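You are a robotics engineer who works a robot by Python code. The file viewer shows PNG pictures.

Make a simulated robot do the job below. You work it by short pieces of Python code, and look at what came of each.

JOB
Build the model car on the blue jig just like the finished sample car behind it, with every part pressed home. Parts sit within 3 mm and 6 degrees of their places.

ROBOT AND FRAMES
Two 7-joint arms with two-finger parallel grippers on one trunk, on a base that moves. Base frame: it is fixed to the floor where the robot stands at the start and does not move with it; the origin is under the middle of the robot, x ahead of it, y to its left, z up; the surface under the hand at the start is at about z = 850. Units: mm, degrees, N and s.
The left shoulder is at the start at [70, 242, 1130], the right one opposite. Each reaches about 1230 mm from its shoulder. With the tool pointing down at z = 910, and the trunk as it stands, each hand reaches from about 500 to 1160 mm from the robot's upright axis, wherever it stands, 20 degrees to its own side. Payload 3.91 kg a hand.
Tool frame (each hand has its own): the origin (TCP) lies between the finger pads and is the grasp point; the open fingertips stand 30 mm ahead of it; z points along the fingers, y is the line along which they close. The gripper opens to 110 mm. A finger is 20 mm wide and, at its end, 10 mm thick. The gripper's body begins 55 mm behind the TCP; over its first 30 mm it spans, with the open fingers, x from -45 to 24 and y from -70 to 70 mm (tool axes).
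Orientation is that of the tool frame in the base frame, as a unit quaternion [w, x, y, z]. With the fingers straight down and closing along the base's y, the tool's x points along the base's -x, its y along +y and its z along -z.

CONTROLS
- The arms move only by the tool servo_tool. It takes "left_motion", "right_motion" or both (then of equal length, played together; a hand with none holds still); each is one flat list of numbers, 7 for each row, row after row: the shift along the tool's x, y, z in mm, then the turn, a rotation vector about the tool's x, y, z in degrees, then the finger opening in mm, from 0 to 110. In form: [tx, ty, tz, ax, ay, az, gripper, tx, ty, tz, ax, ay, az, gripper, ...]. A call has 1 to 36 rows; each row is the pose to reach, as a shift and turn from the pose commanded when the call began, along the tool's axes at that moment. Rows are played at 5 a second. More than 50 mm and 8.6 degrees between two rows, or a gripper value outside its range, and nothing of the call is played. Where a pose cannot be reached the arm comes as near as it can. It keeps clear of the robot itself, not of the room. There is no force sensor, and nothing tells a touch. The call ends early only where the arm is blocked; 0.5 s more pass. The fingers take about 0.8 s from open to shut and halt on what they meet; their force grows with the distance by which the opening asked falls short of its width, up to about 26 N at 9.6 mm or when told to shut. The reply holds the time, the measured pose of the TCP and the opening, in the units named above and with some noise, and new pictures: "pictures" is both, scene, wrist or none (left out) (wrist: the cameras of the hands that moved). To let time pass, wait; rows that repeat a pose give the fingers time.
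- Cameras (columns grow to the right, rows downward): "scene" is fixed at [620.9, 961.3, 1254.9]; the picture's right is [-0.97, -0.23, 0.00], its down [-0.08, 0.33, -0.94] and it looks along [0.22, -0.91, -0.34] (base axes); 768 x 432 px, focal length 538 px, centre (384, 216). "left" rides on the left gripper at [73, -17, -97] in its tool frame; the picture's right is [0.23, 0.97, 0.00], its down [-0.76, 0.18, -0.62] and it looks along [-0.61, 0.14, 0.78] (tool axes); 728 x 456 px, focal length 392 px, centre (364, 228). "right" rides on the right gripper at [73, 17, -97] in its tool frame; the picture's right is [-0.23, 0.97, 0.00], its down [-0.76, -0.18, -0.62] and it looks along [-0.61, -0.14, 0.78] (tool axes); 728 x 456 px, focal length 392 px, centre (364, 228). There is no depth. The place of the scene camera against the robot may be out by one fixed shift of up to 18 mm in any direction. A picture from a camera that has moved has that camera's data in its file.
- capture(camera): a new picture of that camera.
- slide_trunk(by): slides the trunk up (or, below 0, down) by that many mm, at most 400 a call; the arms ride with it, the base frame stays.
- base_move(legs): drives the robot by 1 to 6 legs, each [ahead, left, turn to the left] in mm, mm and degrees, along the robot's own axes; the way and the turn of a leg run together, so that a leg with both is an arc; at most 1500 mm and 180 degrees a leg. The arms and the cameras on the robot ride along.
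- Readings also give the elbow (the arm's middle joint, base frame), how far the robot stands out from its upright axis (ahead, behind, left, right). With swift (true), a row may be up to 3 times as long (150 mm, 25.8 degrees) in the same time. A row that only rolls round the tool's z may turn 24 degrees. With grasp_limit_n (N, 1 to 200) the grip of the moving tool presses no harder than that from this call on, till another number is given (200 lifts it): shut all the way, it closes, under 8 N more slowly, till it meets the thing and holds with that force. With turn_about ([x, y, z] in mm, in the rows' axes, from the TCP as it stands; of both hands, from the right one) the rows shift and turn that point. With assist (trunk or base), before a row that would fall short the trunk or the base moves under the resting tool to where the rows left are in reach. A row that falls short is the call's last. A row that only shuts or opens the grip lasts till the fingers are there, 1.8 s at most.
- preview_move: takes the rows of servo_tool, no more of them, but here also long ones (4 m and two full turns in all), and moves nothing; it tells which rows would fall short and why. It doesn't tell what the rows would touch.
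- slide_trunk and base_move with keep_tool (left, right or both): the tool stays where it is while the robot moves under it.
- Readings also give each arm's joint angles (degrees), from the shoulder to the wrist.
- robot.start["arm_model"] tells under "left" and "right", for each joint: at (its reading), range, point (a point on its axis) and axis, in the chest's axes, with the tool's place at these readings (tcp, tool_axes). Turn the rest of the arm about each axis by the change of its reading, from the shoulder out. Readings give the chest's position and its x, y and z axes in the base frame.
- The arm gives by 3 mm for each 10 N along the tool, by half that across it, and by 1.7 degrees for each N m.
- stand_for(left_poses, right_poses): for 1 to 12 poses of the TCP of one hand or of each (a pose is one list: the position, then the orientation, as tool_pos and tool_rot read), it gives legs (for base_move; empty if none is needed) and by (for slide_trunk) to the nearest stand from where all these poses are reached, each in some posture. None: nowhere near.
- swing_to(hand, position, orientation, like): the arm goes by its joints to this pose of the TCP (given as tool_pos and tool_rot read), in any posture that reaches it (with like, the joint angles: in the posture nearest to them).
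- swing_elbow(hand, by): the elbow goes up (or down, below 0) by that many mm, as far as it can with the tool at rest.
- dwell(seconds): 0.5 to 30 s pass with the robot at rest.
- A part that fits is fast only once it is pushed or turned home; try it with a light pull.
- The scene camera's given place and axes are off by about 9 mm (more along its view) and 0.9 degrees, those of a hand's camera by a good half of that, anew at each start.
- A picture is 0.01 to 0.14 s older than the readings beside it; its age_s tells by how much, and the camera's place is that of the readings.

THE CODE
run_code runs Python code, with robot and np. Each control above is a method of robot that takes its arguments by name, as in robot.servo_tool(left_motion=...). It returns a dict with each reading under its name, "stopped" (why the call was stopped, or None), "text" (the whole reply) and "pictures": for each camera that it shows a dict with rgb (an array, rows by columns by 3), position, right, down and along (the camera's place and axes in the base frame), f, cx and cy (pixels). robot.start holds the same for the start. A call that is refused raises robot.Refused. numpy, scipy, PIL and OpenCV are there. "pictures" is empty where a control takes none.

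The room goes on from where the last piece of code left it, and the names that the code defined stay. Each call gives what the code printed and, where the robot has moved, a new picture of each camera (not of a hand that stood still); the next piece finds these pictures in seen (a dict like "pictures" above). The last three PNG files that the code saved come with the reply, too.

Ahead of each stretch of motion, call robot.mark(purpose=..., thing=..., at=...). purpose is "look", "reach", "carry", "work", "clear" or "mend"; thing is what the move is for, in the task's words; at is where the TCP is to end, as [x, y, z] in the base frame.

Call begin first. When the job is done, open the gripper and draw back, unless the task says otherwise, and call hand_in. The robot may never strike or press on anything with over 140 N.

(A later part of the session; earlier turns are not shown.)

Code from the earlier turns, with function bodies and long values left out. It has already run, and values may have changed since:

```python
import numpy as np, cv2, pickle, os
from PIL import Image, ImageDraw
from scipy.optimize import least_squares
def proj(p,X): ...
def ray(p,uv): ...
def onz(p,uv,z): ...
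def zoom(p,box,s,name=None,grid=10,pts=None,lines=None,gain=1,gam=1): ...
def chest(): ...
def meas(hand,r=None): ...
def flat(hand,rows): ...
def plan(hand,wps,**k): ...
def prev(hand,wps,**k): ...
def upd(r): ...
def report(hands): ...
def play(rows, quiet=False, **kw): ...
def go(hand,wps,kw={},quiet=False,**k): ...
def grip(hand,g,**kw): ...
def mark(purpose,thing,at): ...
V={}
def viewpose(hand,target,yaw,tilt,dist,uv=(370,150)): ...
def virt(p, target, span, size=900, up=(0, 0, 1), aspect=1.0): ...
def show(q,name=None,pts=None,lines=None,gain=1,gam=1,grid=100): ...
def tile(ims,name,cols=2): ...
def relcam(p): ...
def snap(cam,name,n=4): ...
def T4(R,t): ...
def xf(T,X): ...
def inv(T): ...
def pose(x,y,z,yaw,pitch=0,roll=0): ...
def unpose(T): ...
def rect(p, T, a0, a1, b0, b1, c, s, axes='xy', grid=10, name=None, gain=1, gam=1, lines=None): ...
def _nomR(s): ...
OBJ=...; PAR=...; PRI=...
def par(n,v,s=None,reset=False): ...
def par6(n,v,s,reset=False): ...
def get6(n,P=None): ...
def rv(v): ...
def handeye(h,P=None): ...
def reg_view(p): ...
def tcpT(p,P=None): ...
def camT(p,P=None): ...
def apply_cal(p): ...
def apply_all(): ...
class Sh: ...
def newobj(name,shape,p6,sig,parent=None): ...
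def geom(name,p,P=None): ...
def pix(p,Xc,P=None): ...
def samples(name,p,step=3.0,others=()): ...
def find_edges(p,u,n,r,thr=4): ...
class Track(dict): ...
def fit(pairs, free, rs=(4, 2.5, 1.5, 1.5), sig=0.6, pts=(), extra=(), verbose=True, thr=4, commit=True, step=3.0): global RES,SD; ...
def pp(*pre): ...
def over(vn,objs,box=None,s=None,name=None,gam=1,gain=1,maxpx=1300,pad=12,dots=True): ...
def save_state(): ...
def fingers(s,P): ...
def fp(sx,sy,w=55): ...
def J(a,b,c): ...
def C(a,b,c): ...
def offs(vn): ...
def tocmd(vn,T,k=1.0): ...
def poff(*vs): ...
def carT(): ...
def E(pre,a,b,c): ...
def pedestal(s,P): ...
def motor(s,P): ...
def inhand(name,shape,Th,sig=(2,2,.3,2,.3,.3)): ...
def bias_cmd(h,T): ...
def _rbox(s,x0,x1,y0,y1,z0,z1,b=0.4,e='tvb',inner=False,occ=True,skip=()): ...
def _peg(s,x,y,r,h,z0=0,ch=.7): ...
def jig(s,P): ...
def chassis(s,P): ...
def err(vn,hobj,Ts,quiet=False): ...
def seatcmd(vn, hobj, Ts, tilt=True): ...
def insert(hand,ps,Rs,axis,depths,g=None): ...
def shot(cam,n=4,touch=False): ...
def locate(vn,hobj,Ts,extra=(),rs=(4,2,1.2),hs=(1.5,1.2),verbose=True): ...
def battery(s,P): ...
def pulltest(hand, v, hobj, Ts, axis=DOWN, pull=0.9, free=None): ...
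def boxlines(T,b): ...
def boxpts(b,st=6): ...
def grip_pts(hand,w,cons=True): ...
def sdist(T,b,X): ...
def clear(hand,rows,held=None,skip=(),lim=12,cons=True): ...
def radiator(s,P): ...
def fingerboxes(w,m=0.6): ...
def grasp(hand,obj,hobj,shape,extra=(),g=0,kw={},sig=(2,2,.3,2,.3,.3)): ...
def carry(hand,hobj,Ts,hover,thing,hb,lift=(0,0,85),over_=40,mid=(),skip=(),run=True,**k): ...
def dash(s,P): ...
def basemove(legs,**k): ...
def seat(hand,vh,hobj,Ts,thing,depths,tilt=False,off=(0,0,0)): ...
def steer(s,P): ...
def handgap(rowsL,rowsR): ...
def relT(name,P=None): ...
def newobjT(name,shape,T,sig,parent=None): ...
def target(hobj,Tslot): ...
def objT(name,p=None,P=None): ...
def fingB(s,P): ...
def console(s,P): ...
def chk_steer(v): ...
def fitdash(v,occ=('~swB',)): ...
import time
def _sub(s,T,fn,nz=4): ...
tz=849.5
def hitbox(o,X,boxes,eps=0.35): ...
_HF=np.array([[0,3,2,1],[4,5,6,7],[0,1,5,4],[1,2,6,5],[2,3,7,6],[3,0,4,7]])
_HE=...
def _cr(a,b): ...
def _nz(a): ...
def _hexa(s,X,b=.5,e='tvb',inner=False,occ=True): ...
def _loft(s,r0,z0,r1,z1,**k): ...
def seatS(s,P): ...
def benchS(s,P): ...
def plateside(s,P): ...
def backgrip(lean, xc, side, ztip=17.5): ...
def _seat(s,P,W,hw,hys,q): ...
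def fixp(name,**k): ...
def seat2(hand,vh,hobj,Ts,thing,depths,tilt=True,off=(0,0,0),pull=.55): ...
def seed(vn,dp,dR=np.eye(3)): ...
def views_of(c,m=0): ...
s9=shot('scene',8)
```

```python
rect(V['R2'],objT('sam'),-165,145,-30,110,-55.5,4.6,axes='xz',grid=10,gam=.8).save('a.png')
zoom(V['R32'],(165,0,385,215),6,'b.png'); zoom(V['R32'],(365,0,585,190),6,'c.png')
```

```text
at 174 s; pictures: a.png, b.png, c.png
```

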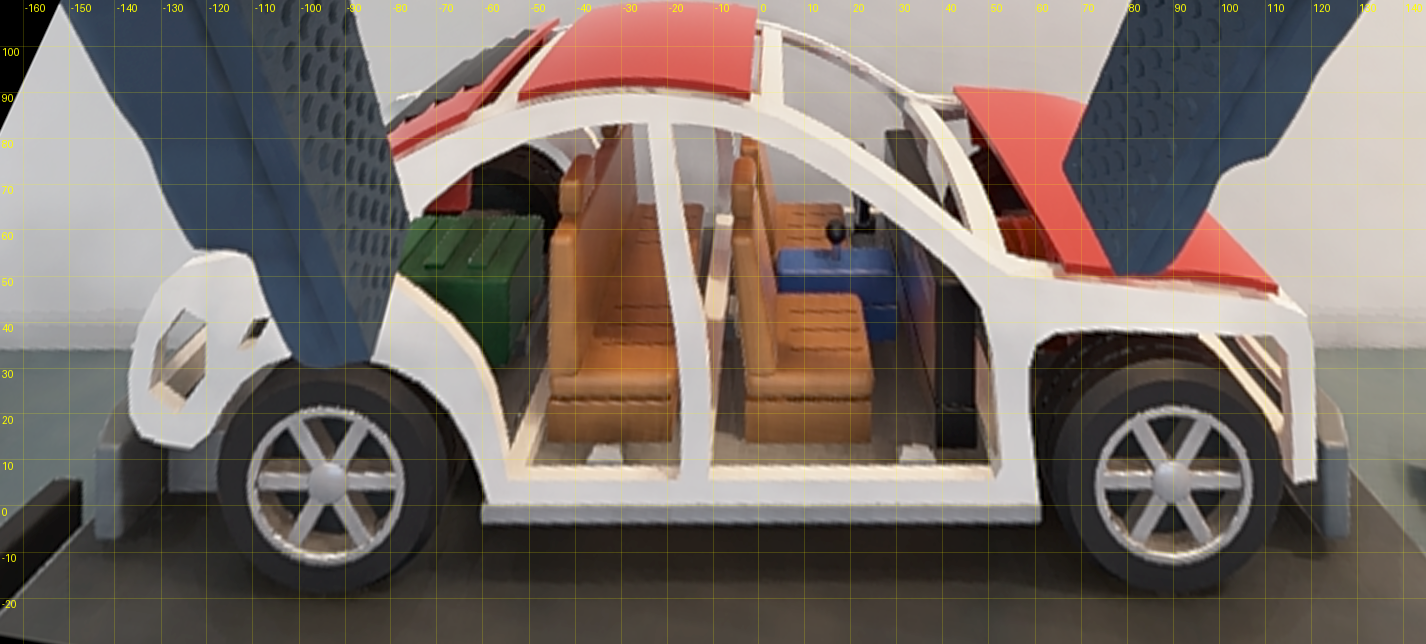

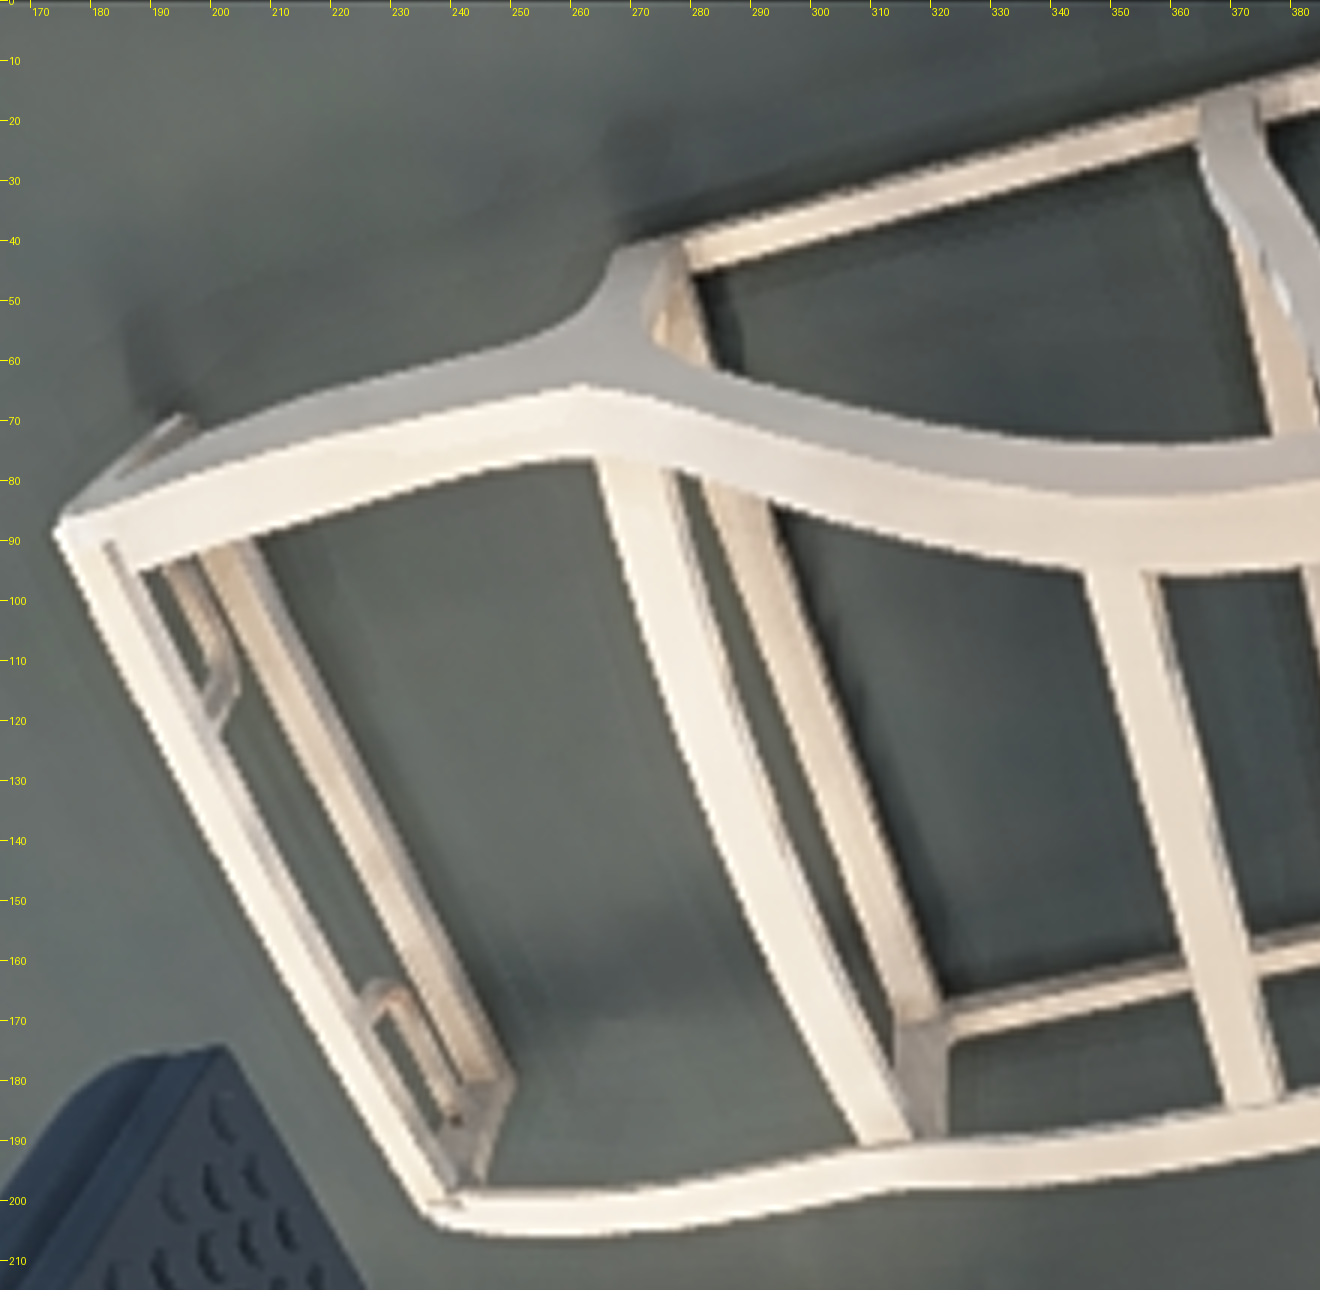

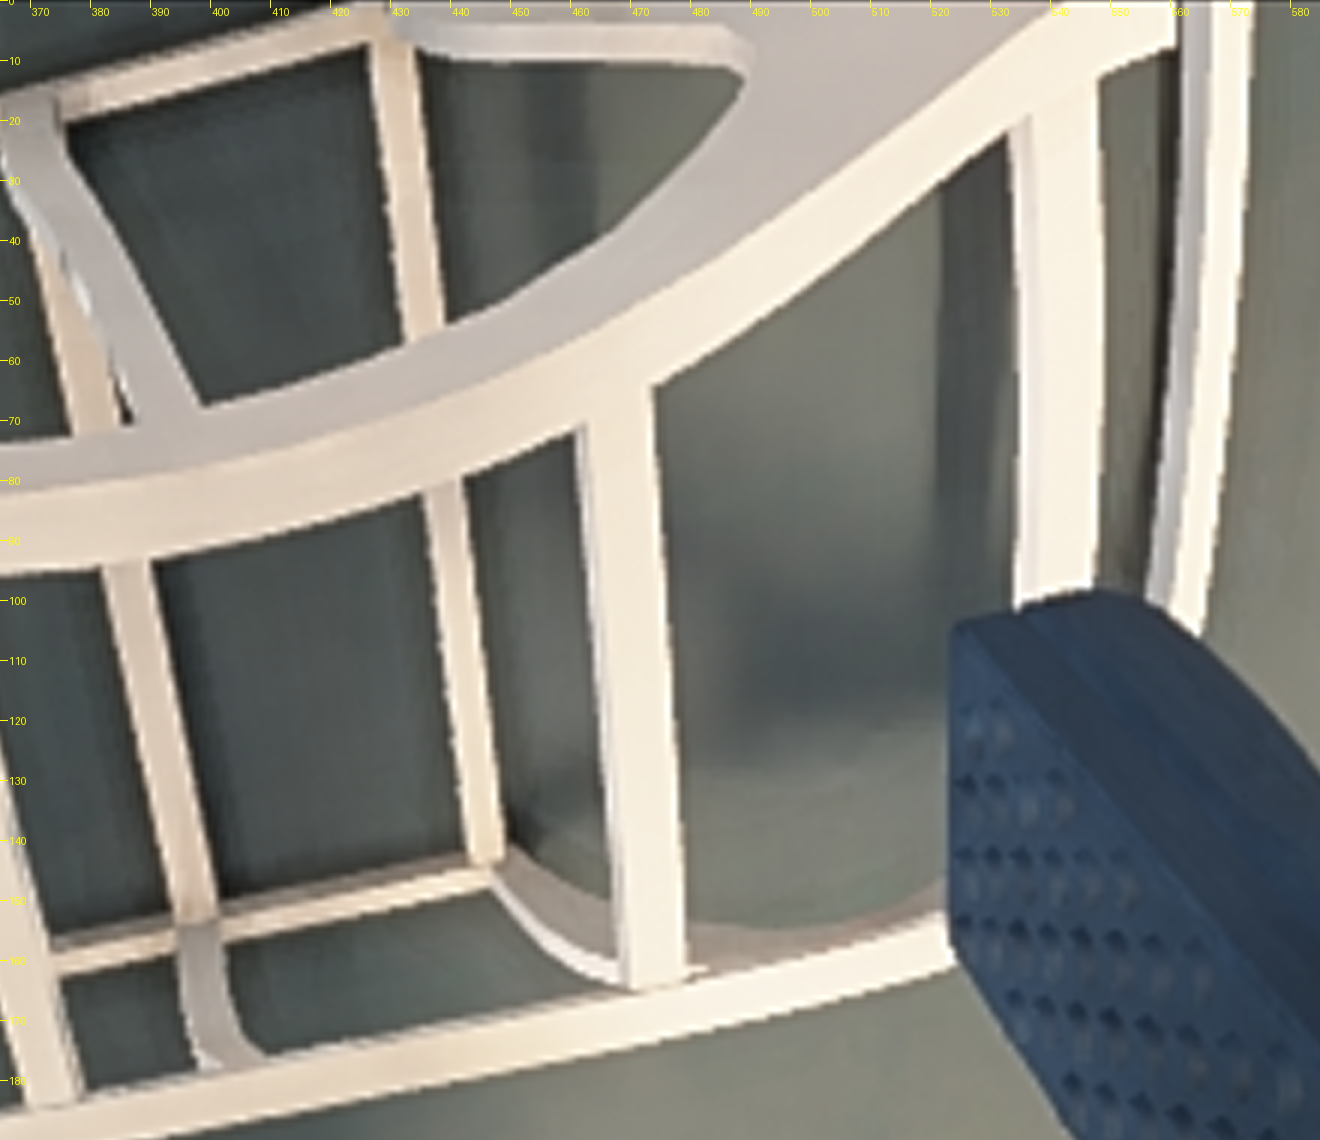

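```python
p=V['R32']
F={'fr_R':(280.5,45.5),'fr_L':(322,165.5),'mid_R':(376,21),'midL0':(393.5,153),'midL1':(401.5,151.5),'re_R':(426.5,7),'re_L':(443,144),'re_L1':(449.5,143)}
Q={k:onz(p,uv,tz+5.5) for k,uv in F.items()}
for k in Q: print(k,np.round(Q[k],1))
mf=(Q['fr_R']+Q['fr_L'])/2; mr=(Q['re_R']+Q['re_L'])/2; hd=np.degrees(np.arctan2(*(mf-mr)[[1,0]])); print(hd,np.linalg.norm(mf-mr),(mf+mr)/2,np.linalg.norm(Q['fr_R']-Q['fr_L']),np.linalg.norm(Q['re_R']-Q['re_L']))
c=(mf+mr)/2; Tsh=pose(c[0],c[1],tz,hd)@pose(1.5,0,0,0)
def symtri(p,T,uvR,uvL,pL=None,TL=None):
    pL=p if pL is None else pL; TL=T if TL is None else TL
    def f(X): return np.r_[proj(p,xf(T,np.array([X[0],-X[1],X[2]])))-uvR,proj(pL,xf(TL,X))-uvL]
    s=least_squares(f,[0,40,40.]); return np.round(s.x,1),np.round(np.abs(s.fun).max(),1)
for k,(a,b) in {'fr':(F['fr_R'],F['fr_L']),'re':(F['re_R'],F['re_L']),'mid':(F['mid_R'],F['midL1']),'hdF0':((345.5,95),(369,184.5)),'hdF1':((357,95.5),(378,183)),'hdR0':((462.5,70.5),(469,165)),'hdR1':((473.5,64.5),(479.5,164)),'cowl0':((264,76.5),(308,190.5)),'cowl1':((276,78),(317,190)),'nose':((174,88),(238,204)),'rail in':((188,95),(242,198.5))}.items(): print(k,*symtri(p,Tsh,a,b))
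for n in ['R10','R0','L11','R16','R13','R30','R31','L49','L55','L57','R14']:
    print(n,np.round(xf(inv(Tsh),V[n]['position'])))
tile([Image.fromarray(V[n]['rgb']) for n in ('R13','R30','R31','L16')],'a.png')
```

```text
fr_R [ 699.3 -216.4  855. ]
fr_L [ 675.1 -312.4  855. ]
mid_R [ 766.1 -233.5  855. ]
midL0 [ 734.8 -329.7  855. ]
midL1 [ 741.3 -331.5  855. ]
re_R [ 799.8 -241.5  855. ]
re_L [ 774.6 -341.   855. ]
re_L1 [ 779.7 -342.6  855. ]
164.9793434734366 103.50181581297306 [ 737.19018427 -277.80218001  855.        ] 98.99620328326104 102.61383370945565
fr [50.4 49.6  5.6] 1.0
re [-53.1  51.2   5.5] 1.1
mid [-18.6  50.4   6.2] 1.0
hdF0 [ 4.8 30.9 79.5] 0.5
hdF1 [-1.7 29.9 81.4] 0.3
hdR0 [-61.3  30.2  79.3] 0.4
hdR1 [-67.8  31.6  78. ] 0.9
cowl0 [55.1 43.6 51.8] 0.8
cowl1 [47.  42.2 55.8] 0.7
nose [116.6  48.   46. ] 1.6
rail in [109.4  42.2  48. ] 0.8
R10 [ -50. -233.  163.]
R0 [ 11.  99. 393.]
L11 [ 181. -143.  197.]
R16 [ -34. -275.  255.]
R13 [  86. -229.  184.]
R30 [ 147. -223.  192.]
R31 [ 147. -223.  191.]
L49 [ 208. -243.  211.]
L55 [   4. -283.  205.]
L57 [   6. -280.  193.]
R14 [  87. -231.  170.]
at 174 s; pictures: a.png
```

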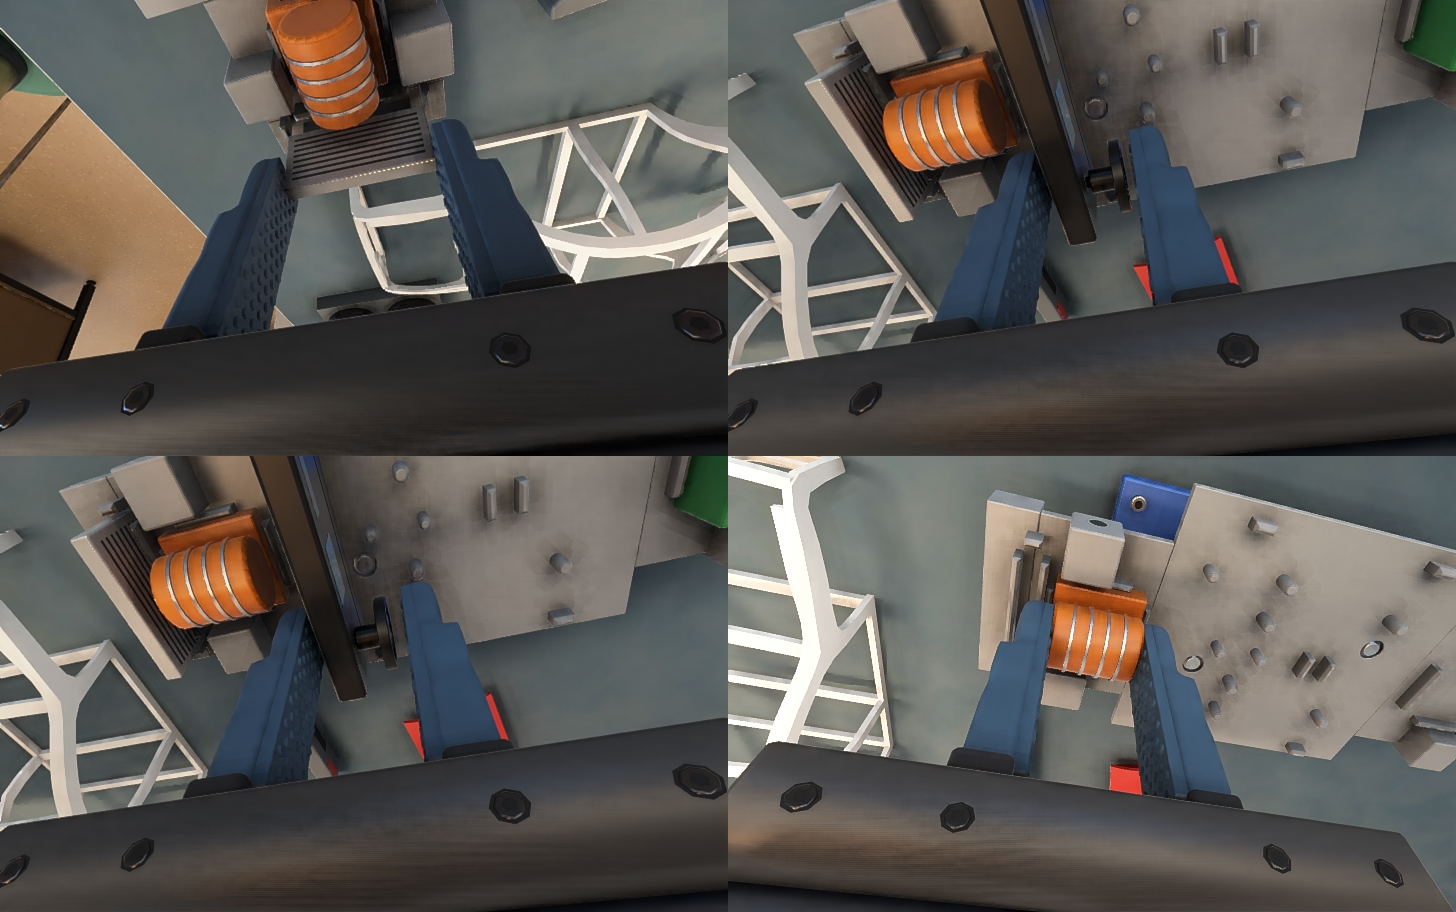

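```python
def dpoly(u,C):
    C=np.array(C,float); a=C[:-1]; d=C[1:]-a; t=np.clip(((u[:,None]-a)*d).sum(2)/(d*d).sum(1),0,1)
    return np.linalg.norm(u[:,None]-a-t[...,None]*d,axis=2).min(1)
def curvetri(p,T,A,p2,T2,B,mirror=True):
    out=[]
    for uv in A:
        o,d=ray(p,np.array(uv,float)); X=xf(inv(T),o+np.arange(80,450,.1)[:,None]*d); X=X[(np.abs(X[:,1])<62)&(np.abs(X[:,1])>15)&(X[:,2]>-5)&(X[:,2]<100)]
        e=dpoly(proj(p2,xf(T2,X*[1,-1 if mirror else 1,1])),B); i=e.argmin(); out.append(np.r_[X[i],e[i]])
    return np.round(np.array(out),1)
Tsh=Tsh@pose(-2.5,0,0,0)
nO=[(176,86),(215,73),(240,68),(262,64),(285,70),(310,77),(335,81.5),(355,82.5),(385,80),(410,74.5),(435,66),(460,55),(485,40),(510,22),(535,3)]
nI=[(188,95),(215,86),(240,79),(264,76),(290,83),(320,91),(346,95),(370,95.5),(400,91),(430,83),(461,71),(490,54),(520,32),(533,22)]
nL=[(274,57),(285,62),(310,68),(335,72),(360,74),(378,72.5),(400,67.5),(430,58),(450,49),(470,36),(489,14)]
fO=[(238,204),(260,206),(285,204),(312,198.5),(340,197),(370,193.5),(400,187),(440,179),(480,170.5),(523,161),(560,152)]
fI=[(242,198.5),(270,197),(300,191.5),(320,190),(350,187.5),(380,182),(410,176),(450,168),(480,162),(522,152),(560,143)]
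cO=curvetri(p,Tsh,nO,p,Tsh,fO); cI=curvetri(p,Tsh,nI,p,Tsh,fI); print(cO); print(cI)
Ts_=objT('sam')
B=proj(V['R2'],xf(Ts_,np.array([(x,-55.5,z) for x,z in[(50.5,32),(48,44),(41,52),(30,62),(20,70),(10,76),(0,80.5),(-10,82.5),(-20,83),(-30,82.7),(-40,81.5),(-50,79),(-60,75),(-70,69),(-76,63)]])))
cL=curvetri(p,Tsh,nL,V['R2'],Ts_,B,mirror=False); print(cL)
zoom(V['R2'],(100,0,640,290),2.6,'a.png',lines=[xf(Ts_,c[:,:3]) for c in(cO,cI,cL)]+[xf(Ts_,c[:,:3]*[1,-1,1]) for c in(cO,cI)],grid=50)
zoom(V['R1'],(250,20,600,300),3.6,'b.png',lines=[xf(Ts_,c[:,:3]) for c in(cO,cI,cL)]+[xf(Ts_,c[:,:3]*[1,-1,1]) for c in(cO,cI)],grid=50)
```

```text
[[ 118.9  -48.4   44.8    0.9]
 [  87.9  -51.8   50.2    0. ]
 [  70.7  -51.6   51.8    0. ]
 [  56.4  -51.    52.2    0. ]
 [  41.4  -46.9   61.4    0. ]
 [  26.1  -42.5   70.8    0. ]
 [  11.7  -39.    77.7    0. ]
 [   0.5  -37.    80.7    0. ]
 [ -16.2  -35.3   82.3    0. ]
 [ -30.   -35.2   82.     0. ]
 [ -44.1  -36.1   80.1    0. ]
 [ -58.3  -37.9   76.6    0. ]
 [ -73.   -41.    70.9    0. ]
 [ -88.3  -45.2   63.4    0. ]
 [-103.9  -49.8   55.1    0. ]]
[[ 112.3  -42.2   48.3    1.5]
 [  91.9  -44.1   49.3    0. ]
 [  74.5  -44.7   49.1    0. ]
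 [  58.1  -43.8   51.7    0. ]
 [  40.8  -39.2   62.2    0. ]
 [  22.3  -34.2   73.3    0. ]
 [   7.3  -30.7   79.2    0. ]
 [  -6.3  -28.6   82.4    0. ]
 [ -23.3  -27.8   83.2    0. ]
 [ -40.2  -28.3   82.1    0. ]
 [ -57.9  -30.    78.8    0. ]
 [ -75.2  -33.4   72.1    0. ]
 [ -94.1  -38.5   62.1    0. ]
 [-102.5  -40.9   57.5    0. ]]
[[ 50.8 -50.9  41.3   3.2]
 [ 43.8 -47.6  46.    0. ]
 [ 26.8 -44.4  59.8   0. ]
 [ 11.6 -41.5  68.8   0.1]
 [ -2.7 -38.7  73.5   0. ]
 [-12.9 -37.8  74.9   0. ]
 [-25.4 -38.   75.4   0. ]
 [-42.4 -39.2  74.6   0. ]
 [-53.8 -40.9  72.6   0. ]
 [-65.5 -44.2  68.9   0. ]
 [-77.7 -51.1  61.    0. ]]
at 174 s; pictures: a.png, b.png
```

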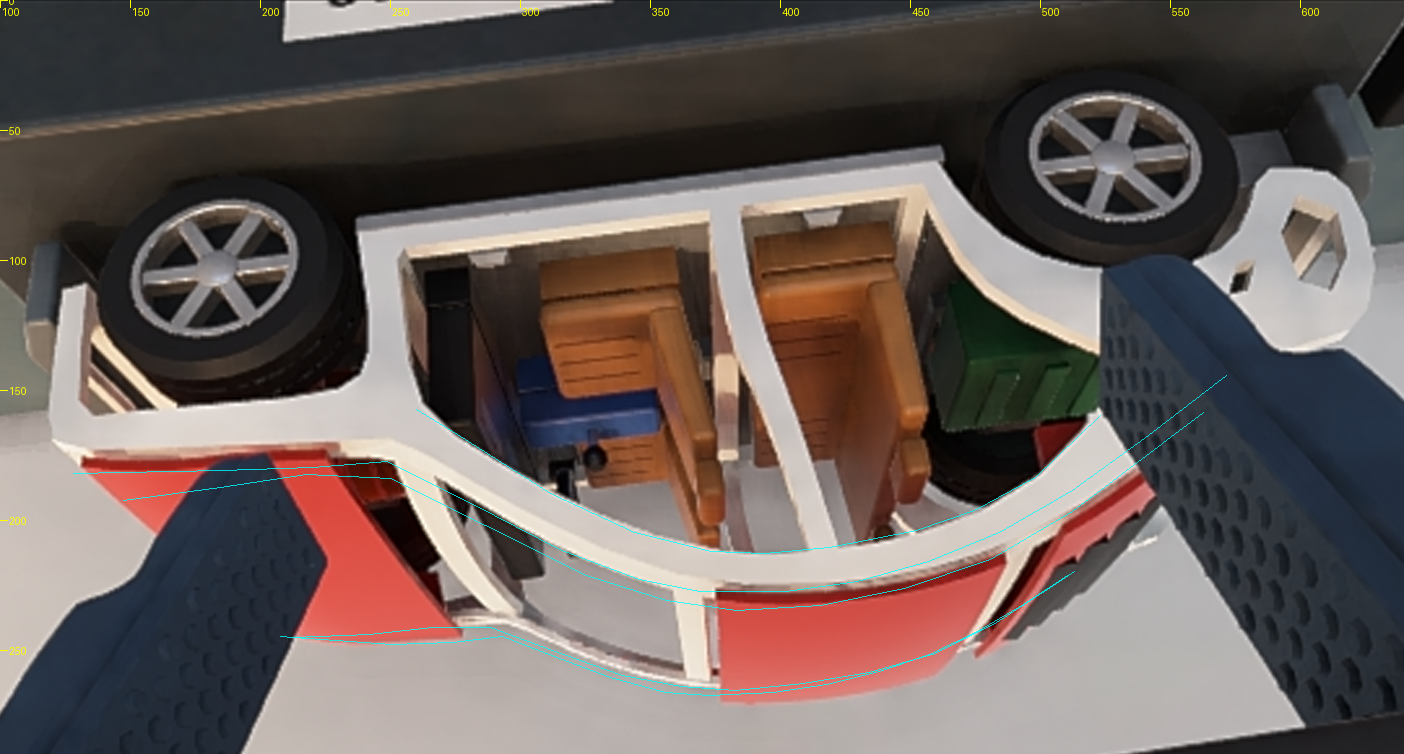

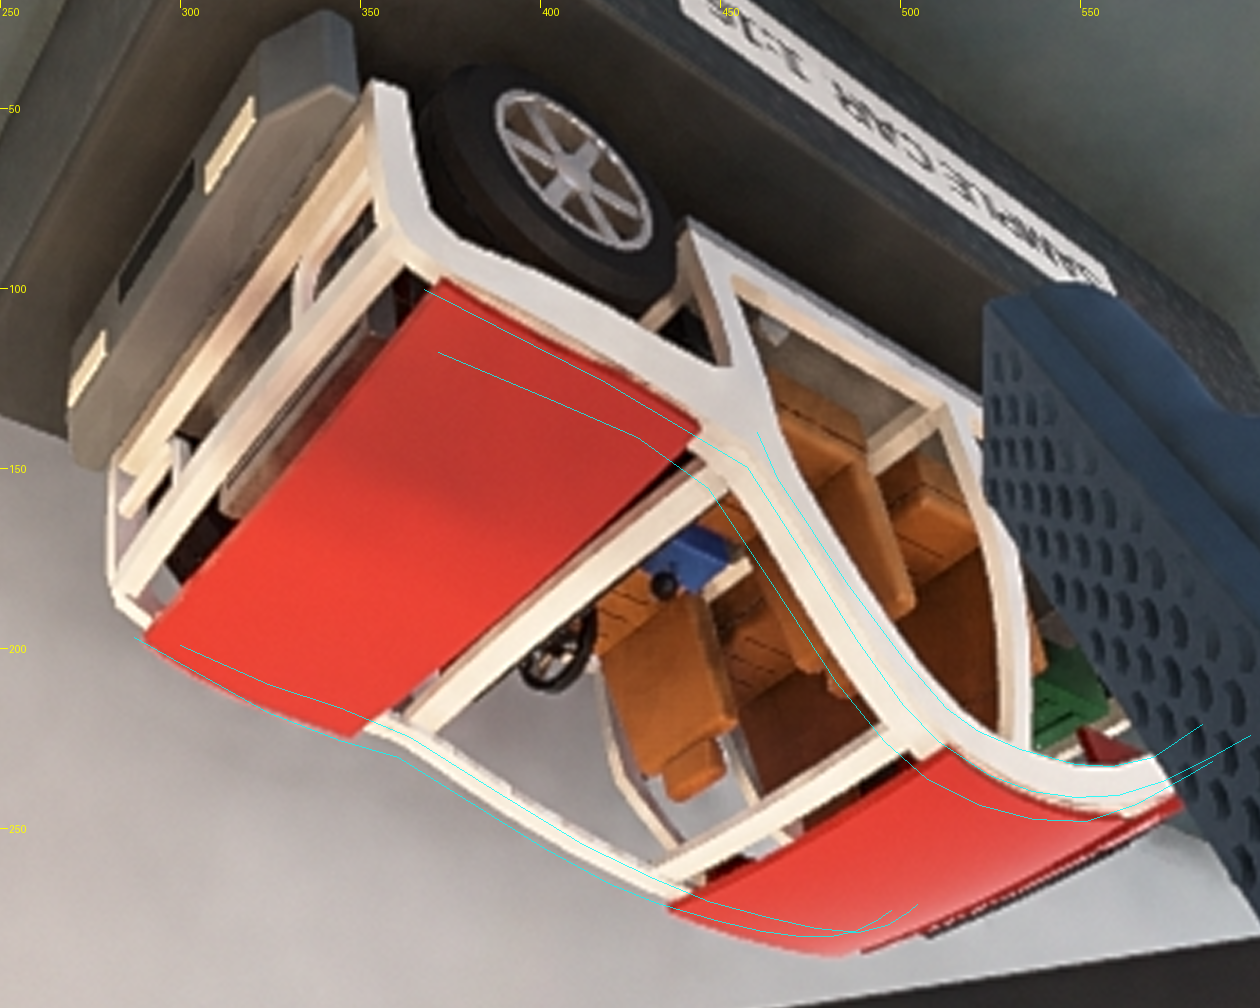

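```python
src='''
def _hexas(s,X,b=.3,e='bbbbttttvvvv',keep=None,inner=(),occ=True):
    # X: (n,8,3); keep: edge indices to draw; inner: edge indices drawn also when they are creases
    X=np.array(X,float); n=len(X); cr=np.cross; nz=lambda a:a/(np.sqrt((a*a).sum(-1))[...,None]+1e-12)
    N=nz(cr(X[:,_HF[:,2]]-X[:,_HF[:,0]],X[:,_HF[:,3]]-X[:,_HF[:,1]])); Cf=X[:,_HF].mean(2)
    N=N*np.sign(((Cf-X.mean(1)[:,None])*N).sum(-1))[...,None]
    keep=list(range(12)) if keep is None else keep; H=_HE[keep]
    if len(keep):
        A=X[:,H[:,0]];B=X[:,H[:,1]];n1=N[:,H[:,2]];n2=N[:,H[:,3]]; t=nz(B-A); w=np.array(s.cam)-A
        f1=(w*n1).sum(-1)>0; f2=(w*n2).sum(-1)>0; bis=(n1+n2)/(1+(n1*n2).sum(-1))[...,None]
        m=nz(cr(t,w)); m=m*np.sign((m*bis).sum(-1))[...,None]; sil=f1!=f2; m=np.where(sil[...,None],m,nz(bis))
        o=b*(m-bis); S=np.stack([A+o,B+o],2).reshape(-1,2,3); vis=(sil|(f1&np.isin(keep,inner)[None])).ravel()
        s.S+=S.tolist(); s.lab+=['' if x else 'x' for x in vis]
    if occ:
        for i in range(n): s.occ.append(('H',N[i],(N[i]*Cf[i]).sum(1)))
Sh.hexas=_hexas
def sweep(C):
    C=np.array(C,float); return np.concatenate([C[:-1],C[1:]],1)
def boxX(x0,x1,y0,y1,z0,z1,ax):
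    if ax=='x': return sweep([[(x,y0,z0),(x,y1,z0),(x,y1,z1),(x,y0,z1)] for x in(x0,x1)])
    return sweep([[(x0,y,z0),(x1,y,z0),(x1,y,z1),(x0,y,z1)] for y in(y0,y1)])
LONG=[8,9,10,11]
'''
exec(src); open('lib10.py','w').write(src)
XN=[112,90,72,57,45,30,15,0,-15,-30,-45,-60,-75,-90,-105]
def setp(k,m,s): PAR[k]=float(m); PRI[k]=(float(m),s)
for i,x in enumerate(XN):
    it=lambda c,j: np.interp(-x,-c[:,0],c[:,j])
    setp('sr.yO%d'%i,-it(cO,1),2.5); setp('sr.zO%d'%i,it(cO,2),3); setp('sr.w%d'%i,7.4,.8); setp('sr.dz%d'%i,0.3,.8)
    setp('sr.zL%d'%i,it(cL,2) if -70<x<50 else it(cO,2)-9,3); setp('sr.dy%d'%i,2.7 if -95<x<50 else 1.5,1)
for k,m,s in [('yi',50.8,1),('yo',55.4,.4),('h',5.5,1),('x0',-60.5,.3),('x1',61.55,.3),('f0',53,2),('f1',60,2),('fh',5.5,1),('m0',-16.5,2),('m1',-10.5,2),('mh',5.5,1),('r0',-56,2),('r1',-51,2),('rh',5.5,1)]: setp('sf.'+k,m,s)
BARS={'F':(.8,81.4,7.3,79.5,30),'R':(-65.3,77,-58.8,79,30.5),'C':(49.5,55.8,57.6,51.8,43),'L':(-110,54,-102.5,57.5,41)}
for k,(x0,z0,x1,z1,W) in BARS.items():
    for a,m,s in[('x0',x0,2),('z0',z0,2),('x1',x1,2),('z1',z1,2),('bx',{'C':4,'L':-2}.get(k,0),2),('bz',1.5,1.5),('t',5,1.5)]: setp('sb.%s%s'%(k,a),m,s)
def shell(s,P):
    oc=P is PAR; g=lambda k:P['sf.'+k]; X=[]
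    for sg in(1,-1): X.append(boxX(g('x0')+3,g('x1')-1,sg*g('yi'),sg*g('yo'),0,g('h'),'x'))
    for k in 'fmr': X.append(boxX(g(k+'0'),g(k+'1'),-50,50,0,g(k+'h'),'y'))
    for k,(a,b,c,d,W) in BARS.items():
        q=lambda n:P['sb.'+k+n]; C=[]
        for u in(-.97,-.5,0,.5,.97):
            w=1-u*u; dx=q('bx')*w; dz=q('bz')*w
            C.append([(q('x0')+dx,u*W,q('z0')+dz-q('t')),(q('x1')+dx,u*W,q('z1')+dz-q('t')),(q('x1')+dx,u*W,q('z1')+dz),(q('x0')+dx,u*W,q('z0')+dz)])
        X.append(sweep(C))
    s.hexas(np.concatenate(X),keep=LONG,occ=oc)
    for sg in(1,-1):
        C=[]
        for i,x in enumerate(XN):
            q=lambda n:P['sr.%s%d'%(n,i)]
            C.append([(x,sg*(q('yO')+q('dy')-q('w')),q('zL')),(x,sg*(q('yO')+q('dy')),q('zL')),(x,sg*q('yO'),q('zO')),(x,sg*(q('yO')-q('w')),q('zO')+q('dz'))])
        X=sweep(C); low=np.array([1,1,0,0,1,1,1,1,1,1,1,0,0,0],bool)
        s.hexas(X[low],keep=LONG,inner=[9],occ=oc); s.hexas(X[~low],keep=[9,10],inner=[9],occ=oc)
        for x in('x0','x1'): s.line((g(x),sg*g('yo'),.5),(g(x),sg*g('yo'),6 if x=='x0' else 25),'' if x=='x1' else 'x')
        if oc:
            rc=lambda x0,x1,y,z,t=4.6:[(x0,sg*(y-t),z),(x1,sg*(y-t),z),(x1,sg*y,z),(x0,sg*y,z)]
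            s.hexas(np.concatenate([sweep([rc(-17.5,-10,55.6,5),rc(-19,-12,55,30),rc(-23,-16,48.5,52),rc(-27.5,-20.5,38.3,75)]),sweep([rc(51.5,61.7,55.6,5),rc(50.5,61.5,55,32),rc(42,72,52.5,46)]),
              sweep([rc(-61,-54,55.6,5),rc(-72,-58,55.5,22),rc(-95,-66,54,34),rc(-125,-79,50,54),rc(-92,-64,43,69)]),sweep([rc(-140,-120,54,12),rc(-142,-100,54,34),rc(-132,-100,50,52)]),sweep([rc(118,124,52,3,104),rc(118,124,52,9,104)]),sweep([rc(116,123,52,33,104),rc(113,119,50,42,100)])]),keep=[])
newobj('shT',shell,list(unpose(Tsh)[:2])+[tz,unpose(Tsh)[3],0,0],[3,3,.3,2,.05,.05]); OBJ['shT']['fat']=0
newobj('shS',shell,[0]*6,[.2,.1,.1,.05,.05,.05],'sam'); OBJ['shS']['fat']=0
t0=time.time(); fit({'R32':['shT']},['shT.'],rs=(4,3,2)); pp('shT.'); print(time.time()-t0)
over('R32',['shT'],(165,0,585,215),name='a.png')
tile([over('R10',['shT'],(0,70,290,360),s=2.4),over('R30',['shT'],(0,130,290,380),s=2.4),over('R13',['shT'],(340,90,728,300),s=1.8),over('L11',['shT','~car'],(0,0,200,320),s=2.2)],'b.png')
tile([over('R0',['shT'],(390,0,560,130),s=4),over('R16',['shT'],(240,180,560,340),s=2.2),over('L49',['shT'],(0,90,120,300),s=2.5),over('L55',['shT'],(600,0,728,270),s=2)],'c.png')
```

```text
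R32/shT 840/899 0.60
shT. x=738.08(0.04) y=-278.70(0.06) z=850.36(0.11) a=164.68(0.03) b=-0.06(0.03) c=0.14(0.03)
0.26903200149536133
at 174 s; pictures: a.png, b.png, c.png
```

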